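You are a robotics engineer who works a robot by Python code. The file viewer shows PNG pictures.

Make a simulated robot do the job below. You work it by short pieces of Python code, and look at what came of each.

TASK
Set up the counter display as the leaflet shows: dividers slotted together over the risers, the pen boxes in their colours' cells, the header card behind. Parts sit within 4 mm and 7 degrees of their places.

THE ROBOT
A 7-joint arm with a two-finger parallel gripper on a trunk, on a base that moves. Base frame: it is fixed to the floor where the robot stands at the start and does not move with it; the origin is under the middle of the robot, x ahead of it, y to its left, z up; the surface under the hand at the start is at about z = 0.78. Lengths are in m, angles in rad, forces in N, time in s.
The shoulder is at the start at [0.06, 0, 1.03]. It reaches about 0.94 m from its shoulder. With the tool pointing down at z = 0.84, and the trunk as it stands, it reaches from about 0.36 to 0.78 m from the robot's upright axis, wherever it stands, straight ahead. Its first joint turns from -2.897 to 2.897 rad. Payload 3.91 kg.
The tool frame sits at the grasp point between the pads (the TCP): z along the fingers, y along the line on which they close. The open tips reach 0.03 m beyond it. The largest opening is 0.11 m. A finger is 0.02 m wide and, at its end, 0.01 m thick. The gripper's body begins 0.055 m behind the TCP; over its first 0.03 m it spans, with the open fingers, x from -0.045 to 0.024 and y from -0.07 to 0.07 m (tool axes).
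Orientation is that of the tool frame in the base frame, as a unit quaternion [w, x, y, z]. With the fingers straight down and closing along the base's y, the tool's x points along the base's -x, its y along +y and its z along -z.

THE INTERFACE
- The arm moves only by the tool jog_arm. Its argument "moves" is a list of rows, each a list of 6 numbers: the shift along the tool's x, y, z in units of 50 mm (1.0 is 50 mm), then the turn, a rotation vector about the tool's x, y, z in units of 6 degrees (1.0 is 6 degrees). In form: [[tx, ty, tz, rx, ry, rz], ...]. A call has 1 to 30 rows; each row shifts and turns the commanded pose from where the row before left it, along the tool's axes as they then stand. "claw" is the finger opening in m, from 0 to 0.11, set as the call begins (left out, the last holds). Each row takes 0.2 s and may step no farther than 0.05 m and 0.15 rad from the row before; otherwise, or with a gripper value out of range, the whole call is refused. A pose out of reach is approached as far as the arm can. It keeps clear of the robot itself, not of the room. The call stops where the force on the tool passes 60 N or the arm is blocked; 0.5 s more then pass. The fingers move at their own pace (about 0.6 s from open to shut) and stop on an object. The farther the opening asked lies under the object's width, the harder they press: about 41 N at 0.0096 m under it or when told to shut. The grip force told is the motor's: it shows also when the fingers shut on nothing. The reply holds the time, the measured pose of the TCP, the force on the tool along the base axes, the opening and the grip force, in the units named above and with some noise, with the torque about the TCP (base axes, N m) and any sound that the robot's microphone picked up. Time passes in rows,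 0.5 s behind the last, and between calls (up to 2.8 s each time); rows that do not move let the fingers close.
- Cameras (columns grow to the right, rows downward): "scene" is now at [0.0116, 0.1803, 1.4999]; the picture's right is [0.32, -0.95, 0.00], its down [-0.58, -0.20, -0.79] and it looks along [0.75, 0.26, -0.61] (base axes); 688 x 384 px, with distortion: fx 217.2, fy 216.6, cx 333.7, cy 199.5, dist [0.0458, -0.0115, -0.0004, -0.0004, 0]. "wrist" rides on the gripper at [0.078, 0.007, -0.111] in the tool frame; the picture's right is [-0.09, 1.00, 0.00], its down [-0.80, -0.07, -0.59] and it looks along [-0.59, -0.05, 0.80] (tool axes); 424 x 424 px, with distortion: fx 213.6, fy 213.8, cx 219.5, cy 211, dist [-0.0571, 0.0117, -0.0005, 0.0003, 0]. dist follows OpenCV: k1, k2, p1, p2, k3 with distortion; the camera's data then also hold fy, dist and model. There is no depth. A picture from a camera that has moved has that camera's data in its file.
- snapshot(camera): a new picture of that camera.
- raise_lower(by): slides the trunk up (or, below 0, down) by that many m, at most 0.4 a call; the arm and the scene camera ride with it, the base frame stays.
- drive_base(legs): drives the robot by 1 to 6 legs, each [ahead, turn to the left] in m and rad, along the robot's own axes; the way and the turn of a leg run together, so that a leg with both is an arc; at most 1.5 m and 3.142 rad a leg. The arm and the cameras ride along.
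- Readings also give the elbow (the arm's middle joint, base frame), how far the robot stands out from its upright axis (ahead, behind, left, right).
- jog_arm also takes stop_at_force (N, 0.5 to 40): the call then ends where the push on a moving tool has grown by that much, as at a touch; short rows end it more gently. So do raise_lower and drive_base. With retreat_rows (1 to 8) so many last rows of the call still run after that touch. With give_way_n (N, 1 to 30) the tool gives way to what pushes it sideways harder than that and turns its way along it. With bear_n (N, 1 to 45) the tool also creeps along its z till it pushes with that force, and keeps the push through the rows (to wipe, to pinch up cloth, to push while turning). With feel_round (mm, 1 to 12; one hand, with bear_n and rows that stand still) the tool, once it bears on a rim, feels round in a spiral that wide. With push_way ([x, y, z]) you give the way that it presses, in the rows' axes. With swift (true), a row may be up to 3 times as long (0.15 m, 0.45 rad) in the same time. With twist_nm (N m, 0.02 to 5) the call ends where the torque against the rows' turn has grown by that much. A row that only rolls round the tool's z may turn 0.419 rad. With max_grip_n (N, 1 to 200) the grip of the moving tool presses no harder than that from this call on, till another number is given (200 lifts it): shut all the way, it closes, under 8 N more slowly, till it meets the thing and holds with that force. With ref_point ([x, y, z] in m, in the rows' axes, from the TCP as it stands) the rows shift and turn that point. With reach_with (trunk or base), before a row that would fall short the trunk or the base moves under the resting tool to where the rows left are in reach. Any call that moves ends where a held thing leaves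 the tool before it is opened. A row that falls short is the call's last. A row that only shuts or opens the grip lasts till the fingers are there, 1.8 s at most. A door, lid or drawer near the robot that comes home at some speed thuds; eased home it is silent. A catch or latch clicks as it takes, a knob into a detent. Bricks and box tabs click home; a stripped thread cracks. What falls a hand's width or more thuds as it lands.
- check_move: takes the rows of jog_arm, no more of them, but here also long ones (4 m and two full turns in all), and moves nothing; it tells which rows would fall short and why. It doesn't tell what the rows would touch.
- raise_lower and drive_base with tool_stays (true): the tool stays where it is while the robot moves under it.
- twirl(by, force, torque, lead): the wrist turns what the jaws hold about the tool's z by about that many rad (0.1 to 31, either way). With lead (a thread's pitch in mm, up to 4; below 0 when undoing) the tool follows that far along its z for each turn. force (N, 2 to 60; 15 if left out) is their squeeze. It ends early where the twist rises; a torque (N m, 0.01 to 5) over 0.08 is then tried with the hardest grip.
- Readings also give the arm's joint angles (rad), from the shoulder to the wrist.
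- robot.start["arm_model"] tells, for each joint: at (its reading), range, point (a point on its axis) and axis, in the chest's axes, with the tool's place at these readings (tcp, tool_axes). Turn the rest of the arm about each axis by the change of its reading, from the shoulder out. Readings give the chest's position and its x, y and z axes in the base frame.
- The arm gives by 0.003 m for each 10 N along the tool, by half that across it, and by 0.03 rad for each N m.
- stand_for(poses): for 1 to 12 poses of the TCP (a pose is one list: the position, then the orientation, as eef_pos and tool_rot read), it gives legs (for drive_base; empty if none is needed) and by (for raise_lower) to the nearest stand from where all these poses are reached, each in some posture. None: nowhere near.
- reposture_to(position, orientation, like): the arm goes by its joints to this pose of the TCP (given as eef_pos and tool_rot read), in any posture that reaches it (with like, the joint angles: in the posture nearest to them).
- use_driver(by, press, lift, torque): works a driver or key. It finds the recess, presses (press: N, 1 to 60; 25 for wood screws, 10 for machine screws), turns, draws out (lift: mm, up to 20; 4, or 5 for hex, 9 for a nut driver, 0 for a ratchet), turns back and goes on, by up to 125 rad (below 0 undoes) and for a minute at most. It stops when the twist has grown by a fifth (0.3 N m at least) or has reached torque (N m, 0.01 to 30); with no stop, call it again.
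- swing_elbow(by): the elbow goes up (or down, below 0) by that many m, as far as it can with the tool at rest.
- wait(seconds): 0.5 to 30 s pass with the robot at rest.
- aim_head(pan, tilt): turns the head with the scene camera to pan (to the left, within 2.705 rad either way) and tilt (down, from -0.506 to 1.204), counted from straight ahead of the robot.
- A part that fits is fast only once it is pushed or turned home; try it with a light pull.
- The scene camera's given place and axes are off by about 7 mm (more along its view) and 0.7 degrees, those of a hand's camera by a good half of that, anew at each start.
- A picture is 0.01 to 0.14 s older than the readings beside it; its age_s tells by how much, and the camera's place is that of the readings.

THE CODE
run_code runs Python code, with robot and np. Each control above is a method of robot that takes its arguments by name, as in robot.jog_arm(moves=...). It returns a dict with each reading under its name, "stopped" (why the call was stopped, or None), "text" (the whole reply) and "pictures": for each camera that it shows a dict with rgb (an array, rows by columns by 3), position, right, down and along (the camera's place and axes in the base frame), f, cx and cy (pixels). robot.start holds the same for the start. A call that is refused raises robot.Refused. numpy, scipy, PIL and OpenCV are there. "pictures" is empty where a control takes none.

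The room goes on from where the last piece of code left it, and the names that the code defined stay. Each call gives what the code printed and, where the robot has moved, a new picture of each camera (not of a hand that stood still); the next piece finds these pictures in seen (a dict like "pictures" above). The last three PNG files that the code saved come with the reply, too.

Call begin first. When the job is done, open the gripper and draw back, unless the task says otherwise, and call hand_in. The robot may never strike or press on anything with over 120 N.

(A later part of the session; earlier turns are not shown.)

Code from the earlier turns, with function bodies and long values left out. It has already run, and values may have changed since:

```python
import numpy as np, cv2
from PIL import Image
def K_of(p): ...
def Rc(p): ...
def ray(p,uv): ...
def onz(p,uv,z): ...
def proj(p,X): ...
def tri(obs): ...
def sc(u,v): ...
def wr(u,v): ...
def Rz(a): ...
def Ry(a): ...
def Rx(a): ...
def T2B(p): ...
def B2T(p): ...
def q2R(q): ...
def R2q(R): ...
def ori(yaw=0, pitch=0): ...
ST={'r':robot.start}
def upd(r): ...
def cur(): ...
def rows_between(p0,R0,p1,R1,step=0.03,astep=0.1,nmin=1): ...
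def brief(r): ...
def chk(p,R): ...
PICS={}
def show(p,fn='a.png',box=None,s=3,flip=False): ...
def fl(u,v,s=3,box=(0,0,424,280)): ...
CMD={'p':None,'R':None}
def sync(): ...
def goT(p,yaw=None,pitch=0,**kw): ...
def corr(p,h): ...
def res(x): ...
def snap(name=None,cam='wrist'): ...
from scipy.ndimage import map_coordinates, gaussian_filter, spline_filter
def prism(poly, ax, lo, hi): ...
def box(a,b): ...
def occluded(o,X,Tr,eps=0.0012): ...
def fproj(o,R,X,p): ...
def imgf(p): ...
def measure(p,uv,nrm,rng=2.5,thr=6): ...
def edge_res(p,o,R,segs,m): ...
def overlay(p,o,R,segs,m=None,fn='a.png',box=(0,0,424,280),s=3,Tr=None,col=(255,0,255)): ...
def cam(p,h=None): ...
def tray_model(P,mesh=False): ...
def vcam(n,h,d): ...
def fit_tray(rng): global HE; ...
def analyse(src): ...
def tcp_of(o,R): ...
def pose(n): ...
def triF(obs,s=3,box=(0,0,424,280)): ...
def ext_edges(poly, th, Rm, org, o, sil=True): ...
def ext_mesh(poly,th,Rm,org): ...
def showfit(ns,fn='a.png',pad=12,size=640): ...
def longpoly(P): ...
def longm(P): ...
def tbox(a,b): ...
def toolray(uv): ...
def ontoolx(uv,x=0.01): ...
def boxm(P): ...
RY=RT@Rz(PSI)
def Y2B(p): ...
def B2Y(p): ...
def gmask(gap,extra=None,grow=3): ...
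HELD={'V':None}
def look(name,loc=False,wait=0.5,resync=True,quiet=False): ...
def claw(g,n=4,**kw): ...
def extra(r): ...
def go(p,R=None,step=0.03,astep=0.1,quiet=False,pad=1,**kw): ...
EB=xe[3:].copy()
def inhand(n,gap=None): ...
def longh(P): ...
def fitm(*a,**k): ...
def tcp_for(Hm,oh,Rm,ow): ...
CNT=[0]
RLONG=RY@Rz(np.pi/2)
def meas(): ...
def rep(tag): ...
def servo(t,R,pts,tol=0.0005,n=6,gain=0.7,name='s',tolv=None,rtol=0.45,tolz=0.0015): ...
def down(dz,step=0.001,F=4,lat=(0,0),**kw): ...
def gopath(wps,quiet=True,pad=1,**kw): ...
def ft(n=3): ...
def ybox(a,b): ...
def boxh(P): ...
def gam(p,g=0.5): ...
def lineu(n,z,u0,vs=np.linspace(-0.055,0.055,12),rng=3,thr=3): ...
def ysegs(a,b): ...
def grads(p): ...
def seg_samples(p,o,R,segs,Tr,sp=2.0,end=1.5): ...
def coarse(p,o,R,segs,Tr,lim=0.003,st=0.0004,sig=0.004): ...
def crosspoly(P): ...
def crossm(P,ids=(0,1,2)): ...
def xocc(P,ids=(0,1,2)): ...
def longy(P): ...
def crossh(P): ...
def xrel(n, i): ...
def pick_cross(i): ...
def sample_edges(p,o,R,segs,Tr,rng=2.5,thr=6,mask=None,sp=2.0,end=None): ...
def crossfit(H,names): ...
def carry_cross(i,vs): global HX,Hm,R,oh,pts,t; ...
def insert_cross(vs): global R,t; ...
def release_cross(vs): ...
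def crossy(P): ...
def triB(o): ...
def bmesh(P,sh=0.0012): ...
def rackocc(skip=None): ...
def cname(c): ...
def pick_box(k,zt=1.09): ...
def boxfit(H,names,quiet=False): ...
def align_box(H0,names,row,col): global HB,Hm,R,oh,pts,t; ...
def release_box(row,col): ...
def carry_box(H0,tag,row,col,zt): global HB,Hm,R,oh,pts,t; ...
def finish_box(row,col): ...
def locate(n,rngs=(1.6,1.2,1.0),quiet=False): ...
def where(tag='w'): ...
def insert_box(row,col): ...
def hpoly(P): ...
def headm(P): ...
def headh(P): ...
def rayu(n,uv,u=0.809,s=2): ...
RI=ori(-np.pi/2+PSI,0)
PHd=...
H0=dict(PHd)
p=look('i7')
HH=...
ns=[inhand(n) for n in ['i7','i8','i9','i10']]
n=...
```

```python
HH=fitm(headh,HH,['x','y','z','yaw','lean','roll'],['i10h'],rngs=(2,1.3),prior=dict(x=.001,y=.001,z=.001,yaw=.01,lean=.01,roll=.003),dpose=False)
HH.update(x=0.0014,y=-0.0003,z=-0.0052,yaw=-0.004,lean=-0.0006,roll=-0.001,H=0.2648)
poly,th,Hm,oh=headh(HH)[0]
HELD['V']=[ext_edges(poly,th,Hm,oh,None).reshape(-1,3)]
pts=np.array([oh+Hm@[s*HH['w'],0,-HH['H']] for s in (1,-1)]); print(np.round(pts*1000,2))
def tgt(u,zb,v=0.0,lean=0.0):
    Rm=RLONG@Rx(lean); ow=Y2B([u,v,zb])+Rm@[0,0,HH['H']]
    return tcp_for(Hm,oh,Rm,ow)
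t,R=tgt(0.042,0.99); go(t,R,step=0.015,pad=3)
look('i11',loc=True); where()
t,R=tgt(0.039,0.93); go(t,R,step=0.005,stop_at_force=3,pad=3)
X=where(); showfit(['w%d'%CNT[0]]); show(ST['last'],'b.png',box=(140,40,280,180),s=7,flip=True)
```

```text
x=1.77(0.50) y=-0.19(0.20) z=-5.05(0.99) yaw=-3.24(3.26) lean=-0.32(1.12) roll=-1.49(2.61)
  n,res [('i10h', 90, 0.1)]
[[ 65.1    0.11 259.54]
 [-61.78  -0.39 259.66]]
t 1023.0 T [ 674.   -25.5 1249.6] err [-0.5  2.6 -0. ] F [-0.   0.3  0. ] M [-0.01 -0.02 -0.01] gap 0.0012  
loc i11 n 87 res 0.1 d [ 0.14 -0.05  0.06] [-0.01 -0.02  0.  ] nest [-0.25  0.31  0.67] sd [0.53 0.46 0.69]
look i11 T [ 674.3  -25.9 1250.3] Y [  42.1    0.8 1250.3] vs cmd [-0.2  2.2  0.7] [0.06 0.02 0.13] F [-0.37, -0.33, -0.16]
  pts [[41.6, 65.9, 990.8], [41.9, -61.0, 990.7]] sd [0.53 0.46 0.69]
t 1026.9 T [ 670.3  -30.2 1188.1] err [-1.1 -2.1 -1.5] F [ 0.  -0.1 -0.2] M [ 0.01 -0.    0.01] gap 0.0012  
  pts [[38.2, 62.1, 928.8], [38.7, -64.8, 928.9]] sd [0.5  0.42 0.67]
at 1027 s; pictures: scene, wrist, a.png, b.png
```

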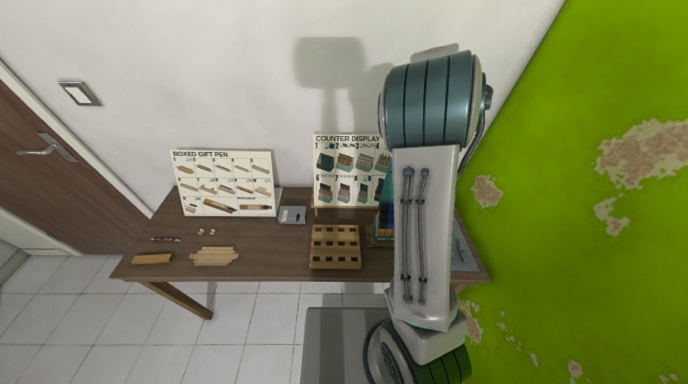

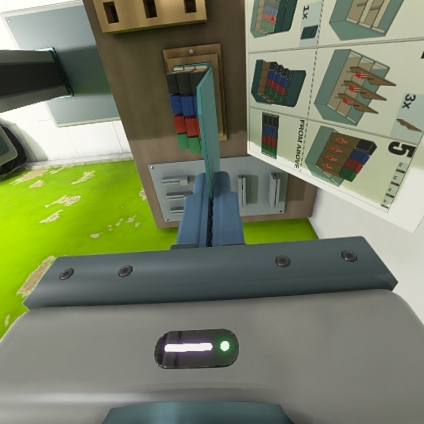

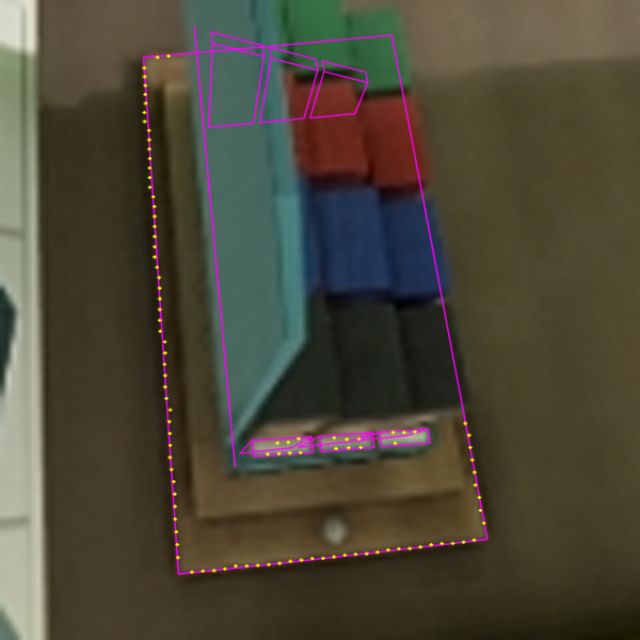

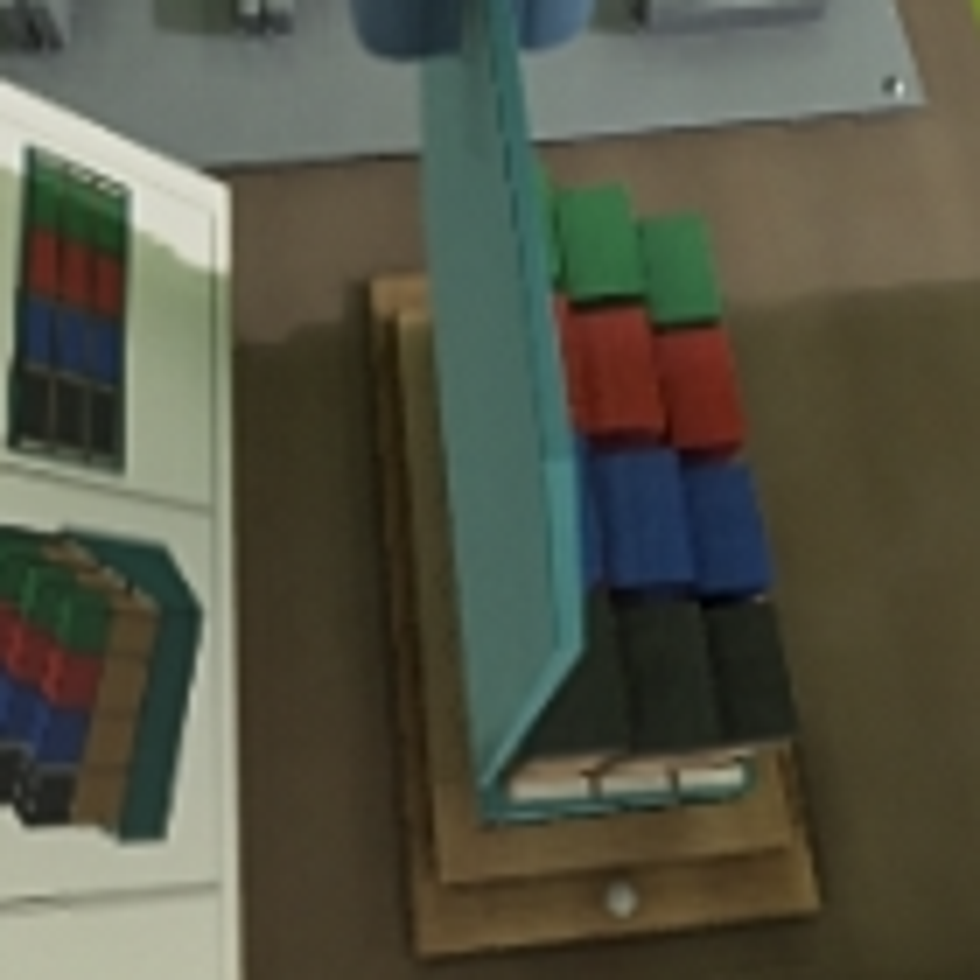

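```python
t,R=tgt(0.0335,0.906,lean=0.002); gopath([(t,R,0.003)],quiet=False,pad=3,stop_at_force=3)
where()
t,R=tgt(0.0314,0.9045,lean=0.002)
nm=servo(t,R,pts,tol=0.0004,tolv=0.0008,rtol=0.35,n=7)
print(ST['ok'])
X=where(); showfit(['w%d'%CNT[0]]); show(ST['last'],'b.png',box=(170,40,250,120),s=12,flip=True)
```

```text
t 1029.5 Y [  33.1   -2.7 1162.9] F [ 0.3  0.  -0.1] M [ 0.01 -0.02  0.01] gap 0.0012 
  pts [[33.3, 61.8, 905.9], [33.6, -65.1, 906.0]] sd [0.49 0.4  0.67]
s180 e mm [[1.96, -1.76, 1.5], [2.26, -1.76, 1.58]] rot deg [-0.04  0.03  0.14] n 104
s181 e mm [[0.08, 0.13, -0.46], [0.42, 0.13, -0.41]] rot deg [-0.02 -0.06  0.15] n 104
True
  pts [[31.5, 63.6, 904.1], [31.8, -63.3, 904.1]] sd [0.49 0.39 0.66]
at 1031 s; pictures: scene, wrist, a.png, b.png
```

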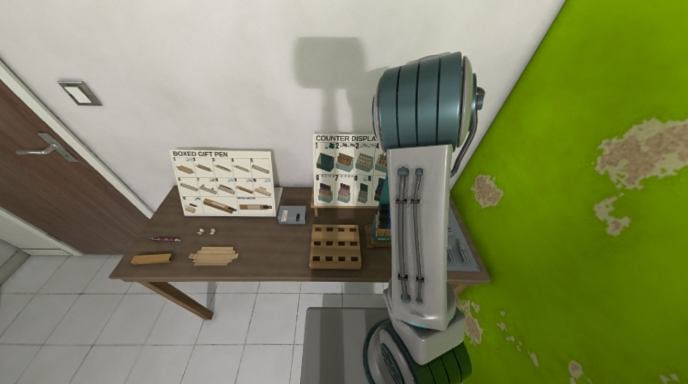

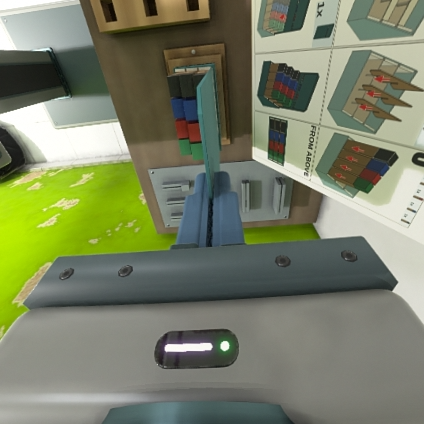

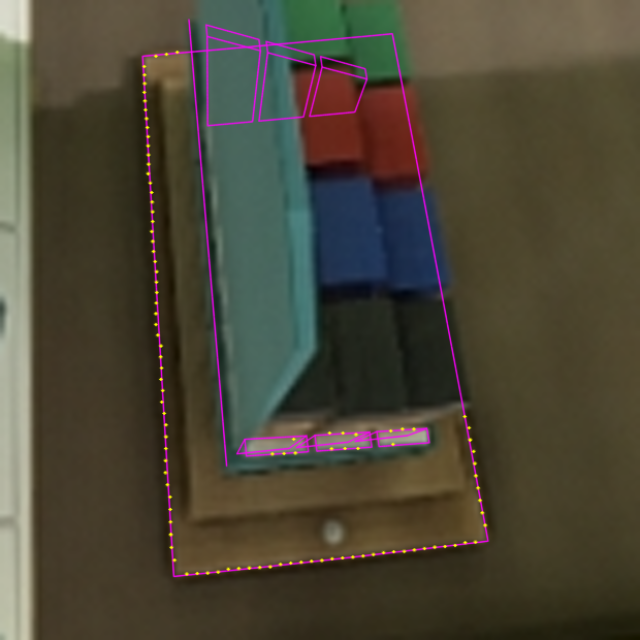

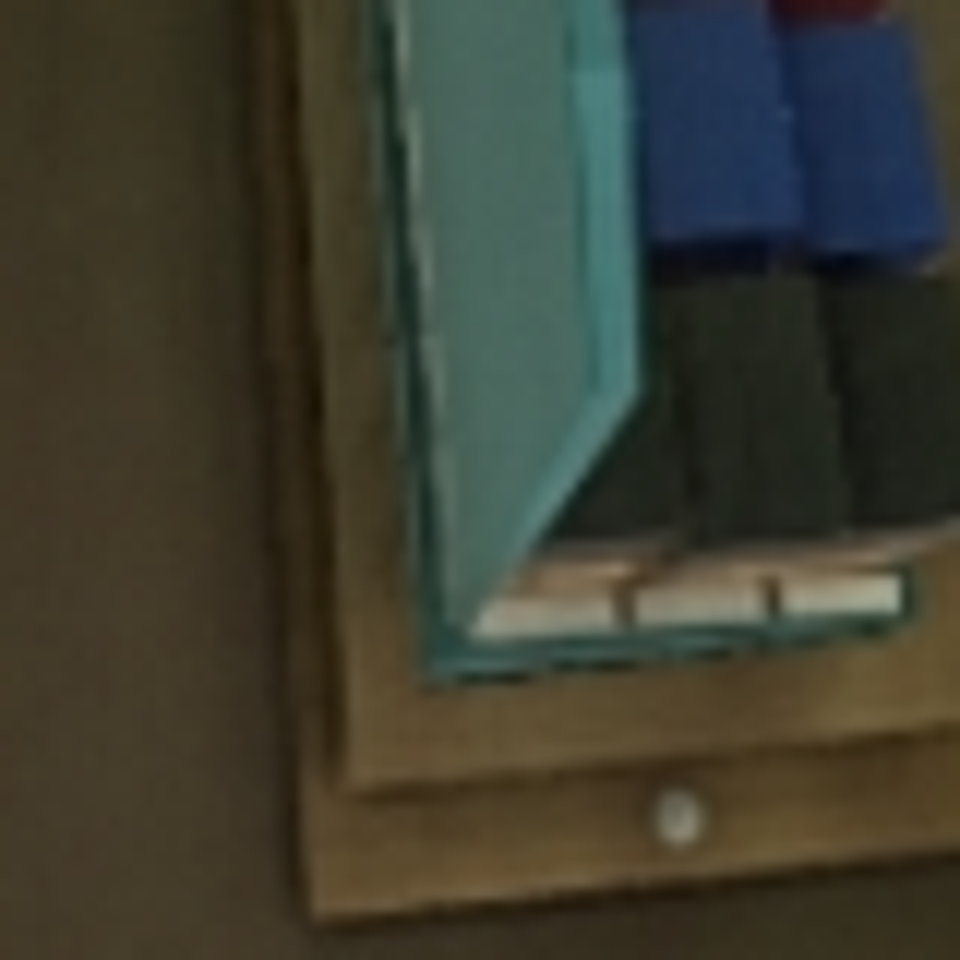

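```python
r=down(0.016,step=0.001,F=3); print(r['stopped'])
X=where(); show(ST['last'],'b.png',box=(170,40,250,120),s=12,flip=True)
```

```text
t 1033.2 Y [  31.    -2.1 1156.3] F [-0.4  0.6  0.7] M [ 0.09 -0.02  0.  ] gap 0.0012 ['stopped in row 9: the force on the tool changed by as much a']
stopped in row 9: the force on the tool changed by as much as was asked; the commanded pose now lies on the row's line, as far along as the tool got
  pts [[31.2, 64.1, 898.8], [31.6, -62.7, 898.5]] sd [0.49 0.41 0.66]
at 1033 s; pictures: scene, wrist, b.png
```

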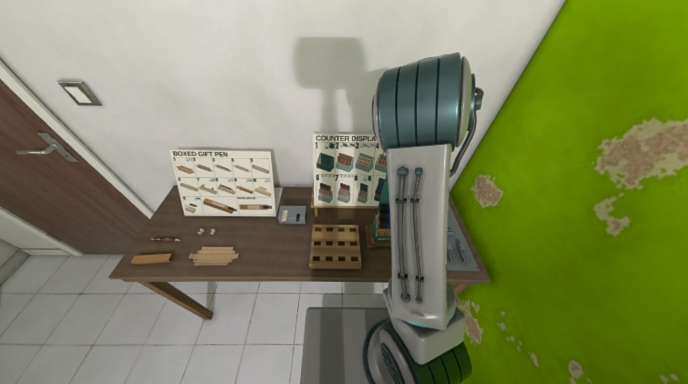

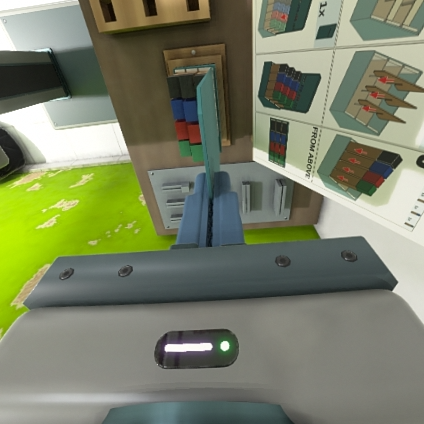

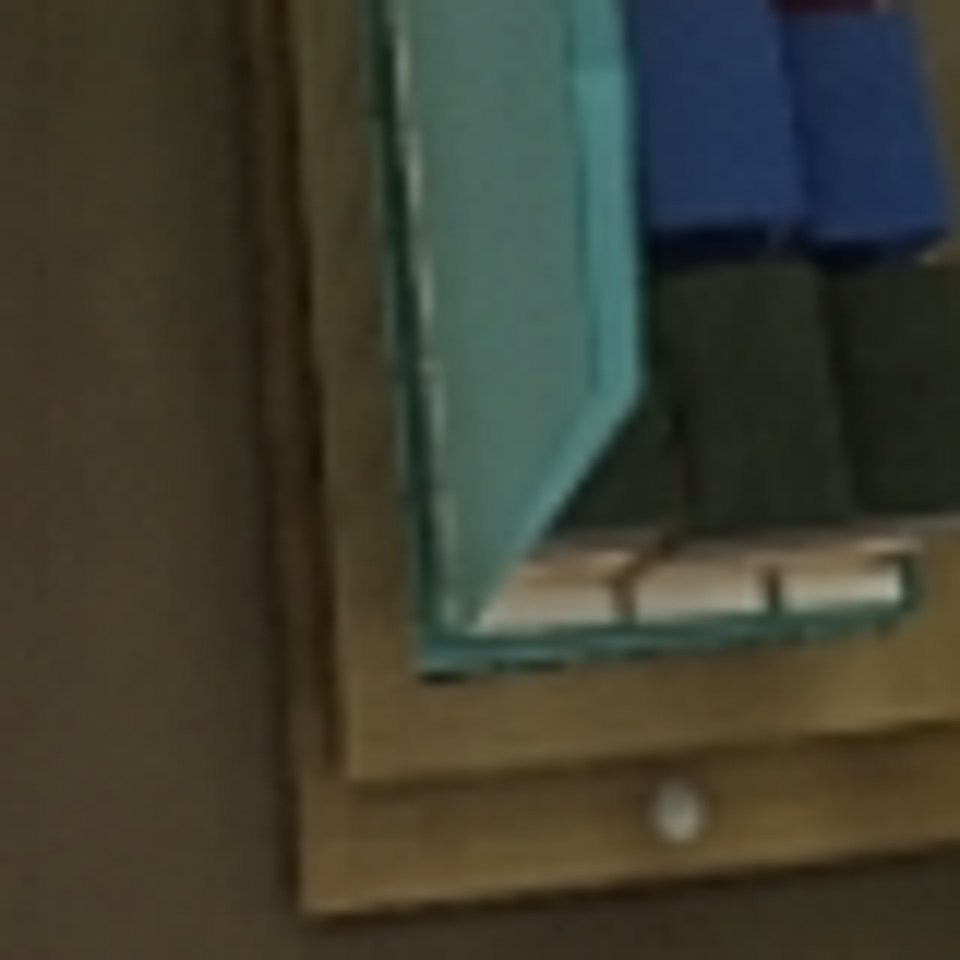

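```python
def prof(n,z=0.8986,vs=(-0.055,0.055),us=np.arange(0.024,0.042,0.0002)):
    p=PICS[n]; o,R=pose(n); V=np.linspace(*vs,120); out=[]
    for u in us:
        uv=fproj(o,R,np.array([Y2B([u,v,z]) for v in V]),p)
        out.append([map_coordinates(p['rgb'][:,:,c].astype(float),[uv[:,1],uv[:,0]],order=3).mean() for c in range(3)])
    return us,np.array(out)
from PIL import ImageDraw
W,Hh=900,260; names=['i2','i1','w%d'%(CNT[0]-1),'w%d'%CNT[0]]
im=Image.new('RGB',(W,Hh*len(names)),'white'); d=ImageDraw.Draw(im)
for k,n in enumerate(names):
    us,o_=prof(n); print(n,'cam Y',np.round(B2Y(pose(n)[0])*1000,1))
    for u in range(24,42): 
        x=(u-24)/18*W; d.line([(x,k*Hh),(x,(k+1)*Hh)],fill=(220,220,220)); d.text((x+2,k*Hh+2),str(u),fill='black')
    for c,col in enumerate(['red','green','blue']): d.line([((u*1000-24)/18*W,(k+1)*Hh-y*1.7) for u,y in zip(us,o_[:,c])],fill=col,width=2)
    d.text((5,k*Hh+20),n,fill='black'); d.line([(0,k*Hh),(W,k*Hh)],fill='black')
im.save('a.png')
show(PICS['i2'],'b.png',box=(190,50,250,200),s=7,flip=True)
```

```text
i2 cam Y [  41.    75.  1139.8]
i1 cam Y [  40.4   80.  1275.6]
w182 cam Y [  41.7   75.5 1273.1]
w183 cam Y [  41.4   75.  1267.9]
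at 1033 s; pictures: a.png, b.png
```

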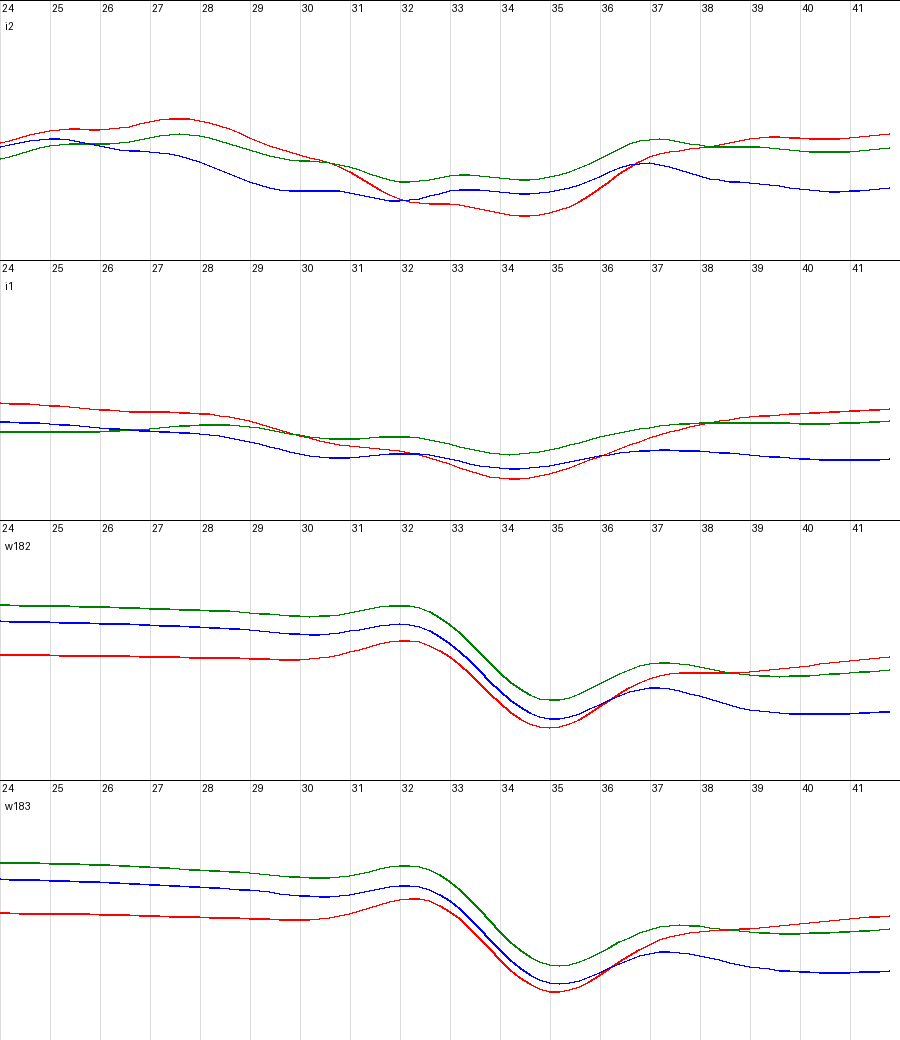

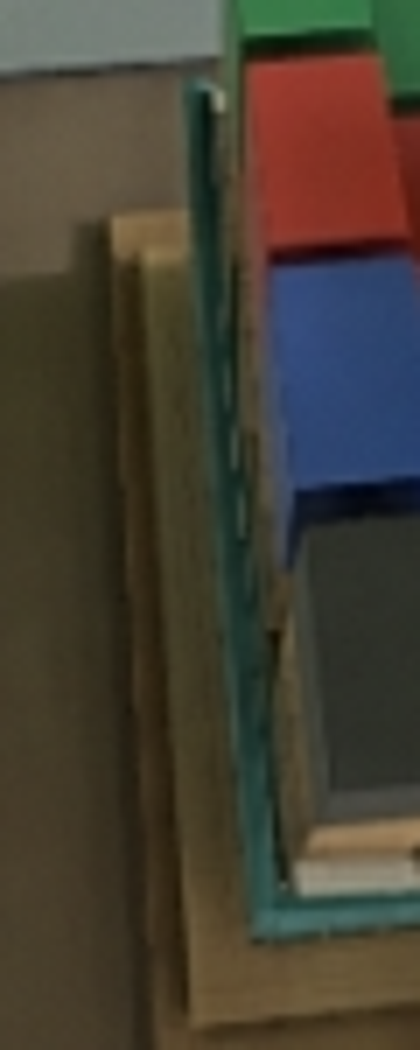

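```python
gopath([(CMD['p']+[0,0,0.003],CMD['R'],0.002),(CMD['p']+[0,0,0.003]+RY@[-0.0008,-0.0004,0],CMD['R'],0.002)],pad=3,quiet=False)
X=where(); na='w%d'%CNT[0]
def edges(n):
    us,o_=prof(n); g=np.gradient(o_.mean(1)); a=(us>0.030)&(us<0.0352); b=(us>0.0345)&(us<0.039)
    return round(us[a][g[a].argmin()]*1000,1),round(us[b][g[b].argmax()]*1000,1)
print([ (n,edges(n)) for n in ['w182','w183',na]])
r=down(0.014,step=0.001,F=3); print(r['stopped'])
X=where(); print(edges('w%d'%CNT[0])); show(ST['last'],'b.png',box=(170,40,250,120),s=12,flip=True)
```

```text
t 1034.4 Y [  31.8   -2.7 1159.5] F [0.1 0.  0.1] M [-0.   -0.03 -0.01] gap 0.0012 
  pts [[31.2, 62.0, 899.7], [31.3, -64.8, 900.5]] sd [0.49 0.39 0.66]
[('w182', (np.float64(33.6), np.float64(36.0))), ('w183', (np.float64(33.8), np.float64(36.2))), ('w184', (np.float64(33.6), np.float64(36.0)))]
t 1036.5 Y [  30.1   -1.4 1155.9] F [-0.4 -0.3  1.5] M [ 0.08 -0.1   0.  ] gap 0.0012 ['stopped in row 8: the force on the tool changed by as much a']
stopped in row 8: the force on the tool changed by as much as was asked; the commanded pose now lies on the row's line, as far along as the tool got
  pts [[31.7, 62.7, 896.7], [31.6, -64.2, 897.3]] sd [0.49 0.38 0.65]
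(np.float64(33.4), np.float64(36.0))
at 1037 s; pictures: scene, wrist, b.png
```

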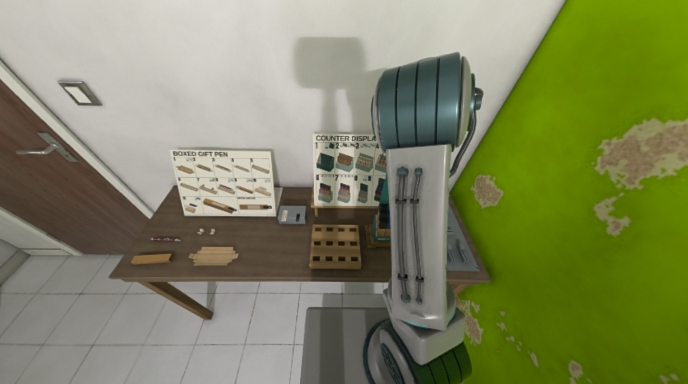

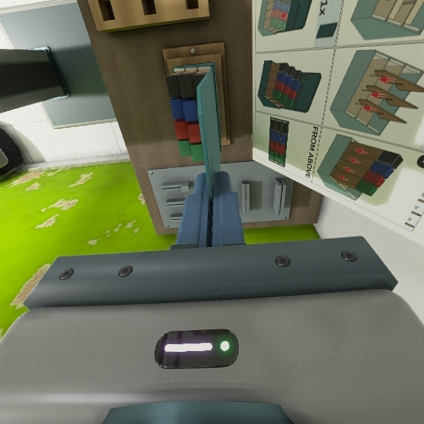

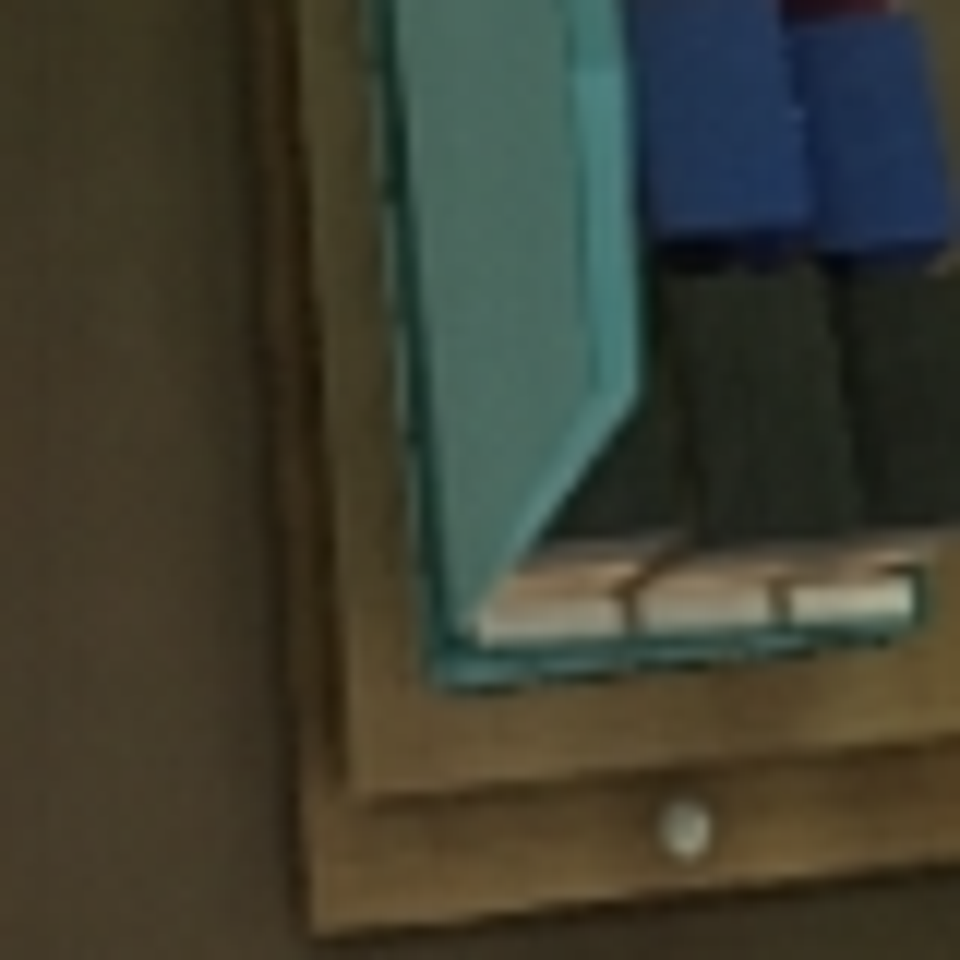

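```python
def avg(n=6):
    P_=[];F_=[];M_=[]
    for i in range(n):
        r=upd(robot.wait(seconds=0.5)); P_.append(B2Y(cur()[0]+EB)); F_.append(np.array(r['mean force'])@RY); M_.append(np.array(r['ft_torque'])@RY)
    print('avg Y',np.round(np.mean(P_,0)*1000,2),'sd',np.round(np.std(P_,0)*1000,2),'F',np.round(np.mean(F_,0),2),'M',np.round(np.mean(M_,0),3),'cmd',np.round(B2Y(CMD['p'])*1000,1))
avg()
def edges(n,vs=(-0.055,0.055)):
    us,o_=prof(n,vs=vs,us=np.arange(0.028,0.040,0.0001)); g=np.gradient(o_.mean(1)); a=(us>0.030)&(us<0.0352); b=(us>0.0345)&(us<0.039)
    return float(round(us[a][g[a].argmin()]*1000,1)),float(round(us[b][g[b].argmax()]*1000,1))
for n in ['w182','w183','w184','w185']: print(n,edges(n,(0.015,0.058)),edges(n,(-0.025,0.02)),edges(n,(-0.06,-0.02)))
ims=[]
for n in ['i1','w182','w183','w184','w185']:
    im=Image.fromarray(PICS[n]['rgb']).crop((200,55,230,145)).resize((240,720),Image.NEAREST).rotate(180); ims.append(np.clip(np.array(im)*1.7,0,255).astype(np.uint8))
Image.fromarray(np.hstack(ims)).save('a.png')
```

```text
avg Y [  31.06   -1.72 1155.98] sd [0.02 0.05 0.  ] F [0.34 0.06 1.27] M [ 0.057 -0.067 -0.025] cmd [  31.4   -0.  1158.3]
w182 (33.6, 35.9) (33.8, 36.1) (33.4, 36.2)
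w183 (33.7, 36.1) (33.8, 36.3) (33.5, 36.3)
w184 (33.6, 36.0) (33.7, 36.1) (33.3, 36.1)
w185 (33.5, 35.9) (33.5, 35.9) (33.4, 36.1)
at 1040 s; pictures: scene, wrist, a.png
```

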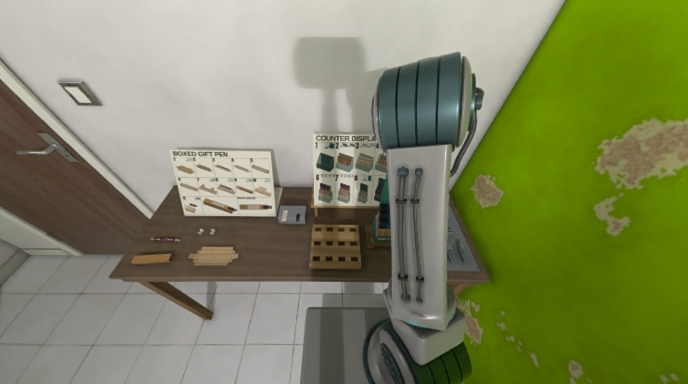

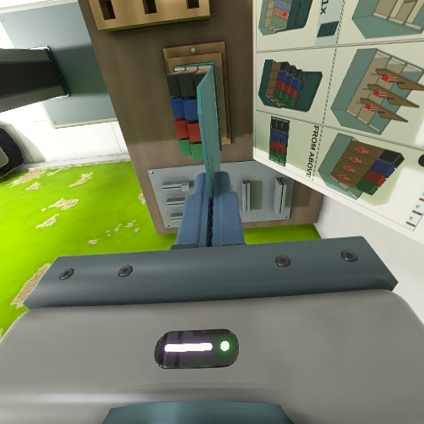

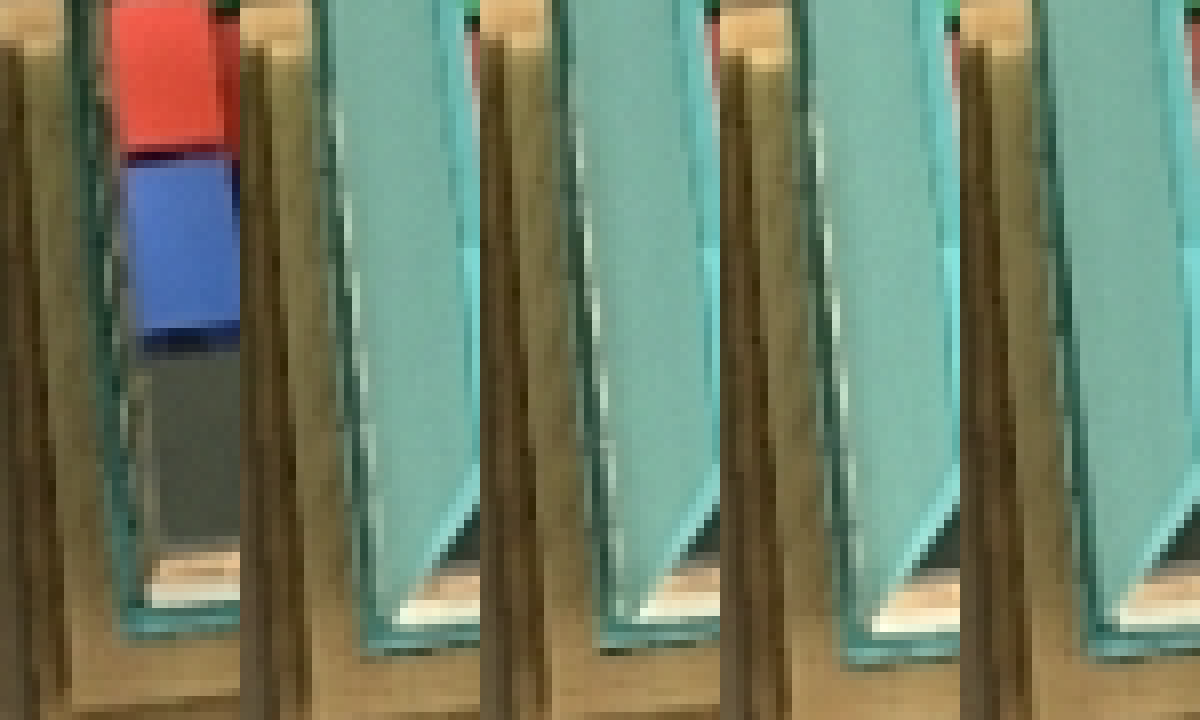

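```python
gopath([(CMD['p']+[0,0,0.004],CMD['R'],0.002),(CMD['p']+[0,0,0.004]+RY@[-0.001,0,0],CMD['R'],0.002)],pad=3,quiet=False)
avg(2); X=where(); na='w%d'%CNT[0]; print(edges(na))
r=down(0.014,step=0.001,F=3); print(r['stopped'])
avg(3); X=where(); print(edges('w%d'%CNT[0]))
ims=[]
for n in ['w185',na,'w%d'%CNT[0]]:
    im=Image.fromarray(PICS[n]['rgb']).crop((195,55,235,145)).resize((320,720),Image.NEAREST).rotate(180); ims.append(np.clip(np.array(im)*1.7,0,255).astype(np.uint8))
Image.fromarray(np.hstack(ims)).save('a.png')
```

```text
t 1040.8 Y [  29.2   -1.7 1157.6] F [-0.2  0.2 -0.3] M [ 0.01 -0.04  0.02] gap 0.0012 
avg Y [  29.14   -1.71 1157.58] sd [0. 0. 0.] F [-0.03  0.04 -0.01] M [0.006 0.014 0.01 ] cmd [  30.4   -0.  1162.3]
  pts [[30.3, 61.8, 899.5], [30.7, -65.1, 900.3]] sd [0.49 0.39 0.65]
(33.4, 36.0)
t 1043.6 Y [  29.5   -1.5 1156. ] F [0.3 0.3 1.9] M [-0.02 -0.02  0.  ] gap 0.0012 ['stopped in row 6: the force on the tool changed by as much a']
stopped in row 6: the force on the tool changed by as much as was asked; the commanded pose now lies on the row's line, as far along as the tool got
avg Y [  29.62   -1.58 1155.98] sd [0. 0. 0.] F [ 0.15 -0.06  0.84] M [-0.025 -0.051  0.   ] cmd [  30.4   -0.  1160.7]
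  pts [[29.7, 61.9, 895.8], [30.0, -65.0, 896.7]] sd [0.49 0.4  0.67]
(33.1, 35.9)
at 1045 s; pictures: scene, wrist, a.png
```

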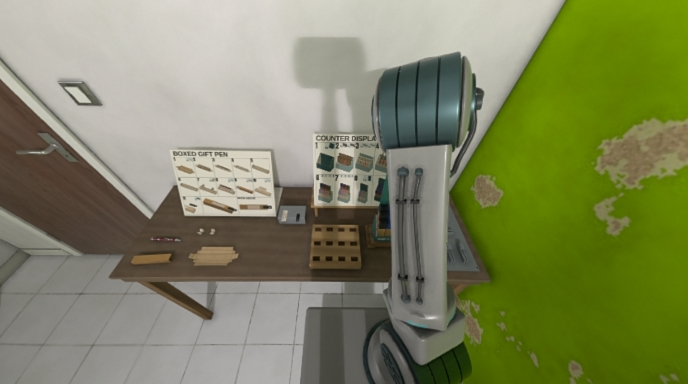

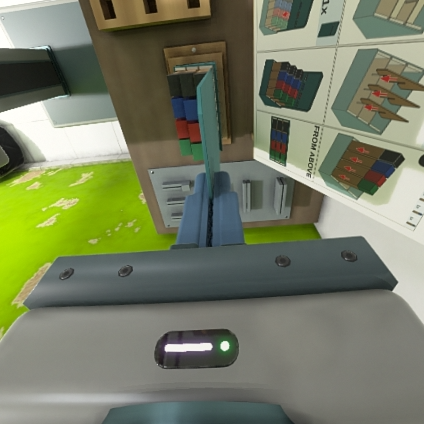

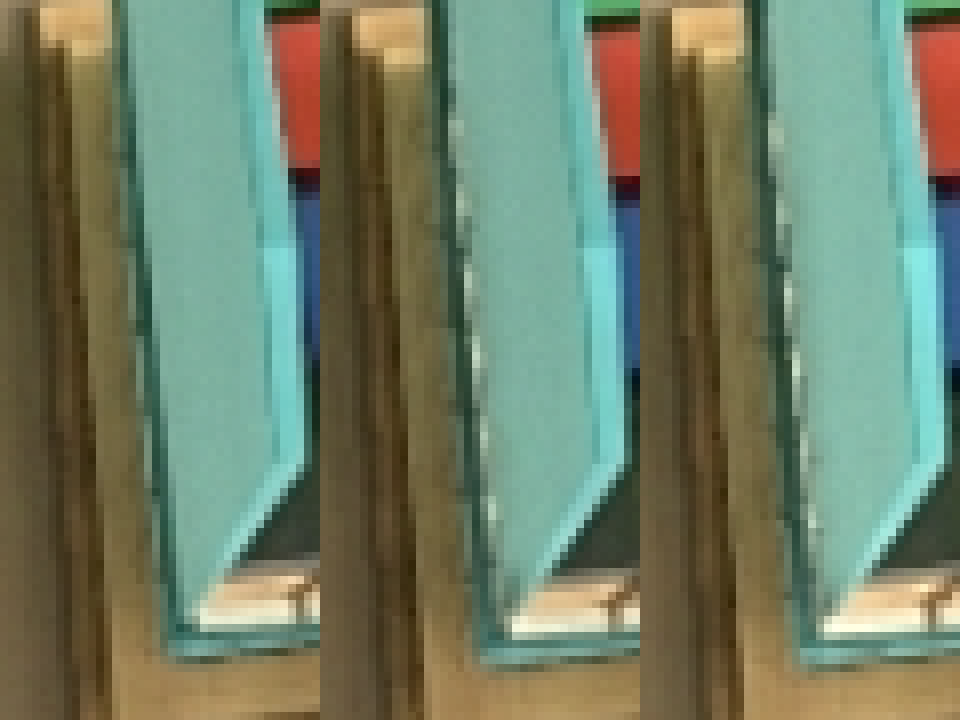

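```python
gopath([(CMD['p']+[0,0,0.003],CMD['R'],0.002),(CMD['p']+[0,0,0.003]+RY@[0,0.0012,0],CMD['R'],0.002)],pad=3,quiet=False)
X=where()
r=down(0.008,step=0.001,F=2); X=where()
p0,R0=CMD['p'],CMD['R']
rows=[[0.]*6]*2+rows_between(p0,R0,p0+RY@[0.0035,0,0],R0,0.00025,0.1)
print(len(rows))
r=upd(robot.jog_arm(moves=rows,bear_n=2)); print(r['text'])
X=where(); show(ST['last'],'b.png',box=(170,40,250,120),s=12,flip=True)
```

```text
t 1046.4 Y [  30.3   -0.5 1158.8] F [-0.  -0.2  0. ] M [ 0.01 -0.01  0.04] gap 0.0012 
  pts [[29.7, 63.1, 898.9], [30.0, -63.8, 899.7]] sd [0.49 0.39 0.67]
t 1048.1 Y [  30.     0.1 1157.2] F [-0.6 -0.5  1. ] M [-0.08 -0.01  0.01] gap 0.0012 ['stopped in row 6: the force on the tool changed by as much a']
  pts [[29.9, 62.7, 896.2], [30.1, -64.2, 897.3]] sd [0.49 0.38 0.66]
16
t: 1051.4
eef_pos: [0.6283, 0.2241, 1.1586]
tool_rot: [0.002, 0.553, 0.833, -0.004]
ft_force: [-0.1, -0.6, 2.8]
ft_torque: [-0.23, -0.01, -0.02]
finger_gap: 0.0012
gripper_force: 25.3
joint angles: [-0.4, 0.469, -0.768, 1.703, 0.347, 1.115, 1.101]
elbow: [0.3, 0.2413, 1.4861]
joints allow a turn about the tool's z of: [2.443, -4.538]
trunk travel left (down, up): [-0.603, 0.007]
robot x, y, heading: [0.0857, 0.0932, 0.399]
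stands out: [0.605, 0.255, 0.258, 0.258]
chest position: [0.0863, 0.0921, 1.1583]
chest axes: [[0.9213, 0.3888, 0.0002], [-0.3888, 0.9213, -0.0001], [-0.0002, 0.0, 1.0]]
head pan, tilt: [-0.002, 0.85]
  pts [[31.4, 62.9, 896.1], [31.7, -63.9, 896.9]] sd [0.49 0.39 0.66]
at 1051 s; pictures: scene, wrist, b.png
```

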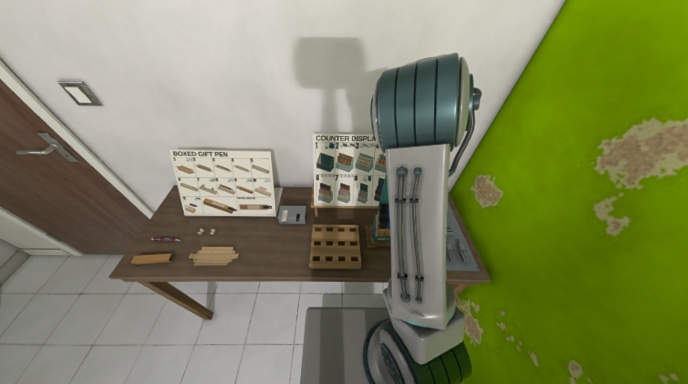

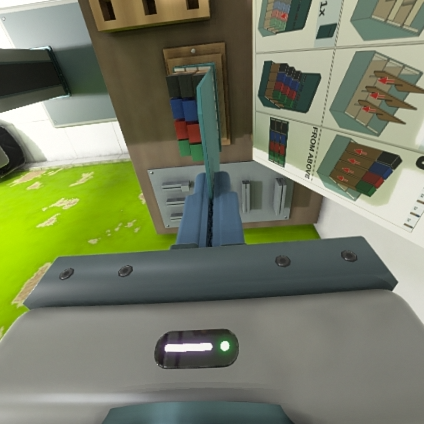

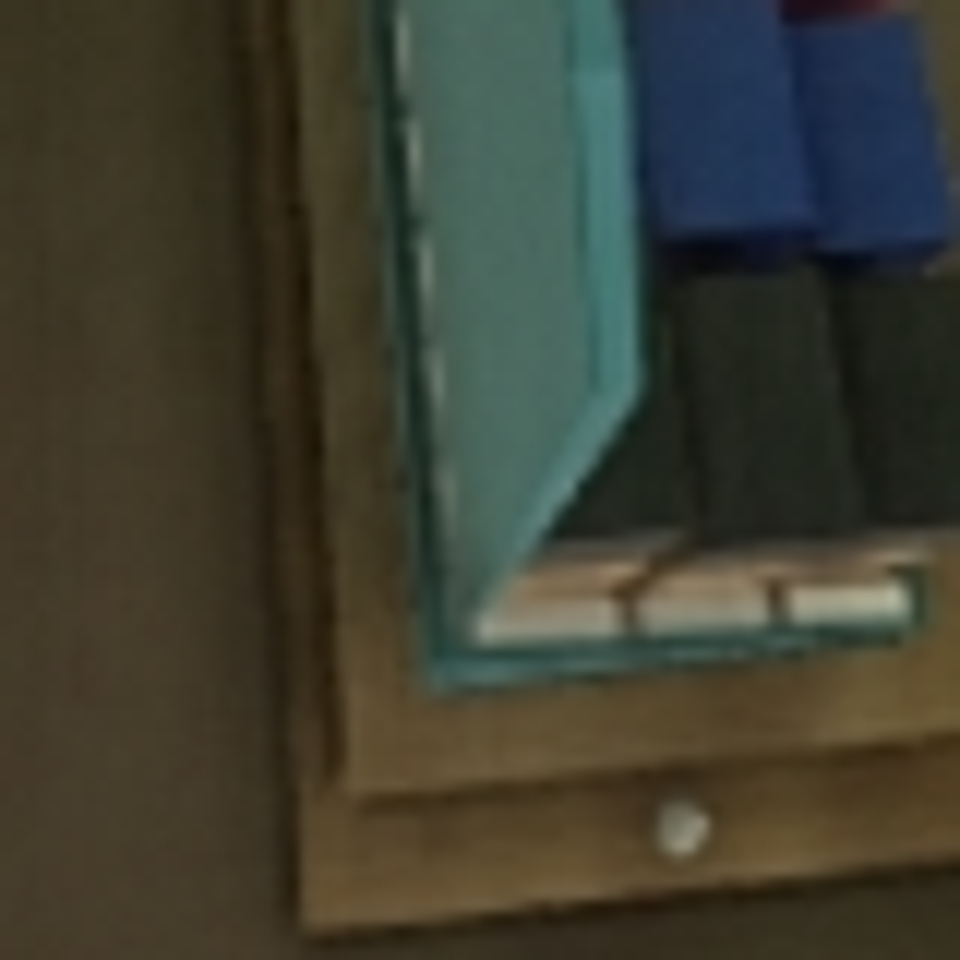

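```python
avg(3)
p0,R0=CMD['p'],CMD['R']
rows=rows_between(p0,R0,p0+RY@[0.0025,0,0],R0,0.00025,0.1)+[[0.]*6]*2
r=upd(robot.jog_arm(moves=rows,bear_n=2)); print(r['stopped'],extra(r))
avg(3)
X=where(); print(edges('w%d'%CNT[0])); show(ST['last'],'b.png',box=(170,40,260,150),s=9,flip=True)
```

```text
avg Y [  32.94   -0.1  1157.28] sd [0.02 0.04 0.  ] F [-0.37 -0.34  3.09] M [-0.201  0.097  0.   ] cmd [  30.4    1.2 1162.1]
None []
avg Y [  34.35    0.8  1151.58] sd [0.04 0.02 0.  ] F [-0.2  -0.2   0.01] M [-0.025  0.097 -0.017] cmd [  30.4    1.2 1162.1]
  pts [[33.1, 64.8, 892.0], [33.5, -62.1, 892.1]] sd [0.49 0.39 0.65]
(33.7, 36.2)
at 1057 s; pictures: scene, wrist, b.png
```

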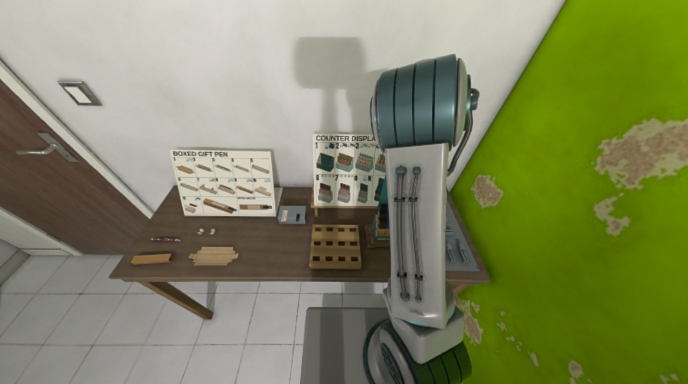

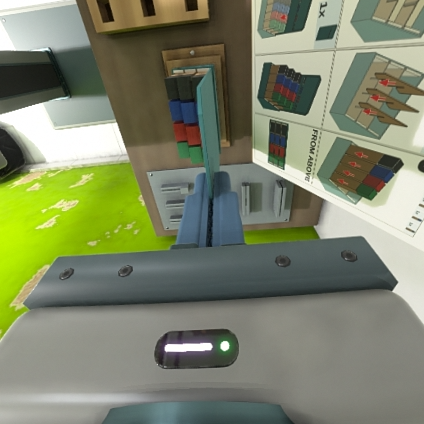

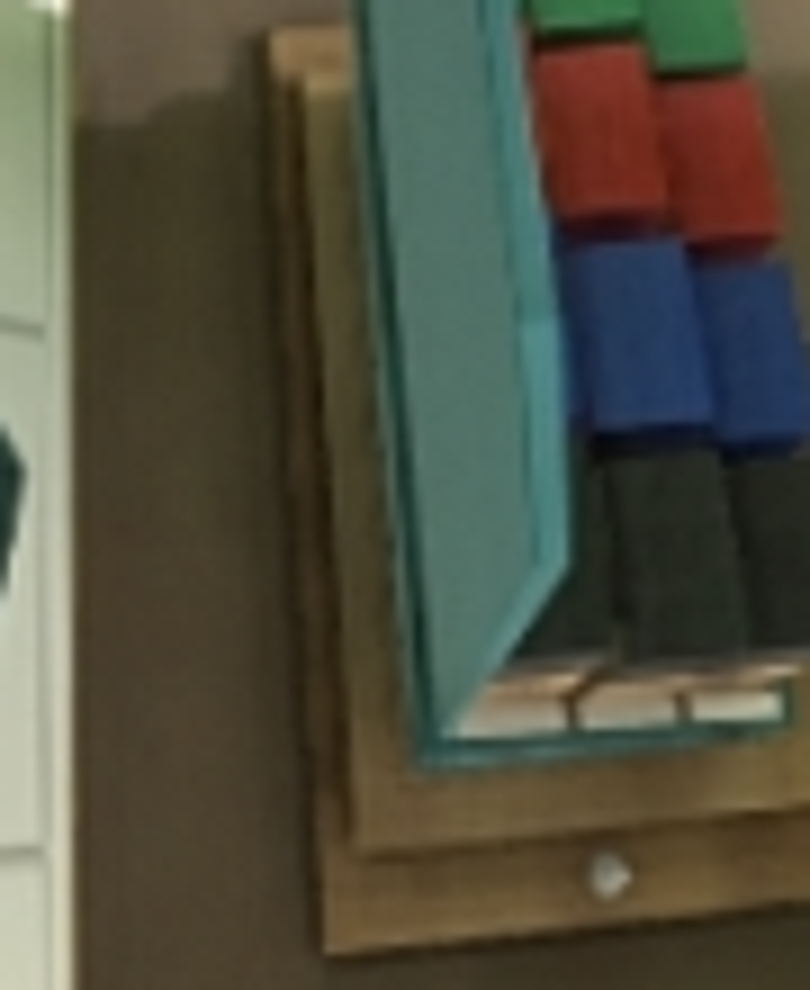

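```python
CMD['p']=ST['last']['tcp'][0].copy()
r=down(0.012,step=0.001,F=4,lat=(-0.0008,-0.0005)); print(r['stopped']); avg(3); X=where(); print(np.round(B2Y(ST['last']['tcp'][0])*1000,1))
if not r['stopped']:
    r=down(0.016,step=0.001,F=4,lat=(-0.0007,-0.0005)); print(r['stopped']); avg(3); X=where(); print(np.round(B2Y(ST['last']['tcp'][0])*1000,1))
show(ST['last'],'b.png',box=(160,30,270,160),s=8,flip=True)
```

```text
t 1060.4 Y [  33.2    0.2 1138.6] F [-0.1 -0.  -0.4] M [-0.03  0.04 -0.01] gap 0.0012 
None
avg Y [  33.17    0.2  1138.58] sd [0. 0. 0.] F [-0.36 -0.11 -0.04] M [-0.013  0.056 -0.023] cmd [  34.    -0.4 1139.7]
  pts [[32.7, 64.4, 879.7], [33.0, -62.5, 879.9]] sd [0.48 0.39 0.65]
[  33.9   -0.  1139.4]
t 1066.1 Y [  33.5    0.4 1123. ] F [-0.3 -0.   0. ] M [-0.    0.08  0.  ] gap 0.0012 
None
avg Y [  33.47    0.4  1122.98] sd [0. 0. 0.] F [-0.2  -0.16 -0.25] M [ 0.     0.079 -0.01 ] cmd [  33.3   -0.9 1123.7]
  pts [[32.8, 64.6, 863.8], [32.9, -62.2, 863.9]] sd [0.47 0.37 0.66]
[  34.4    0.1 1123.5]
at 1068 s; pictures: scene, wrist, b.png
```

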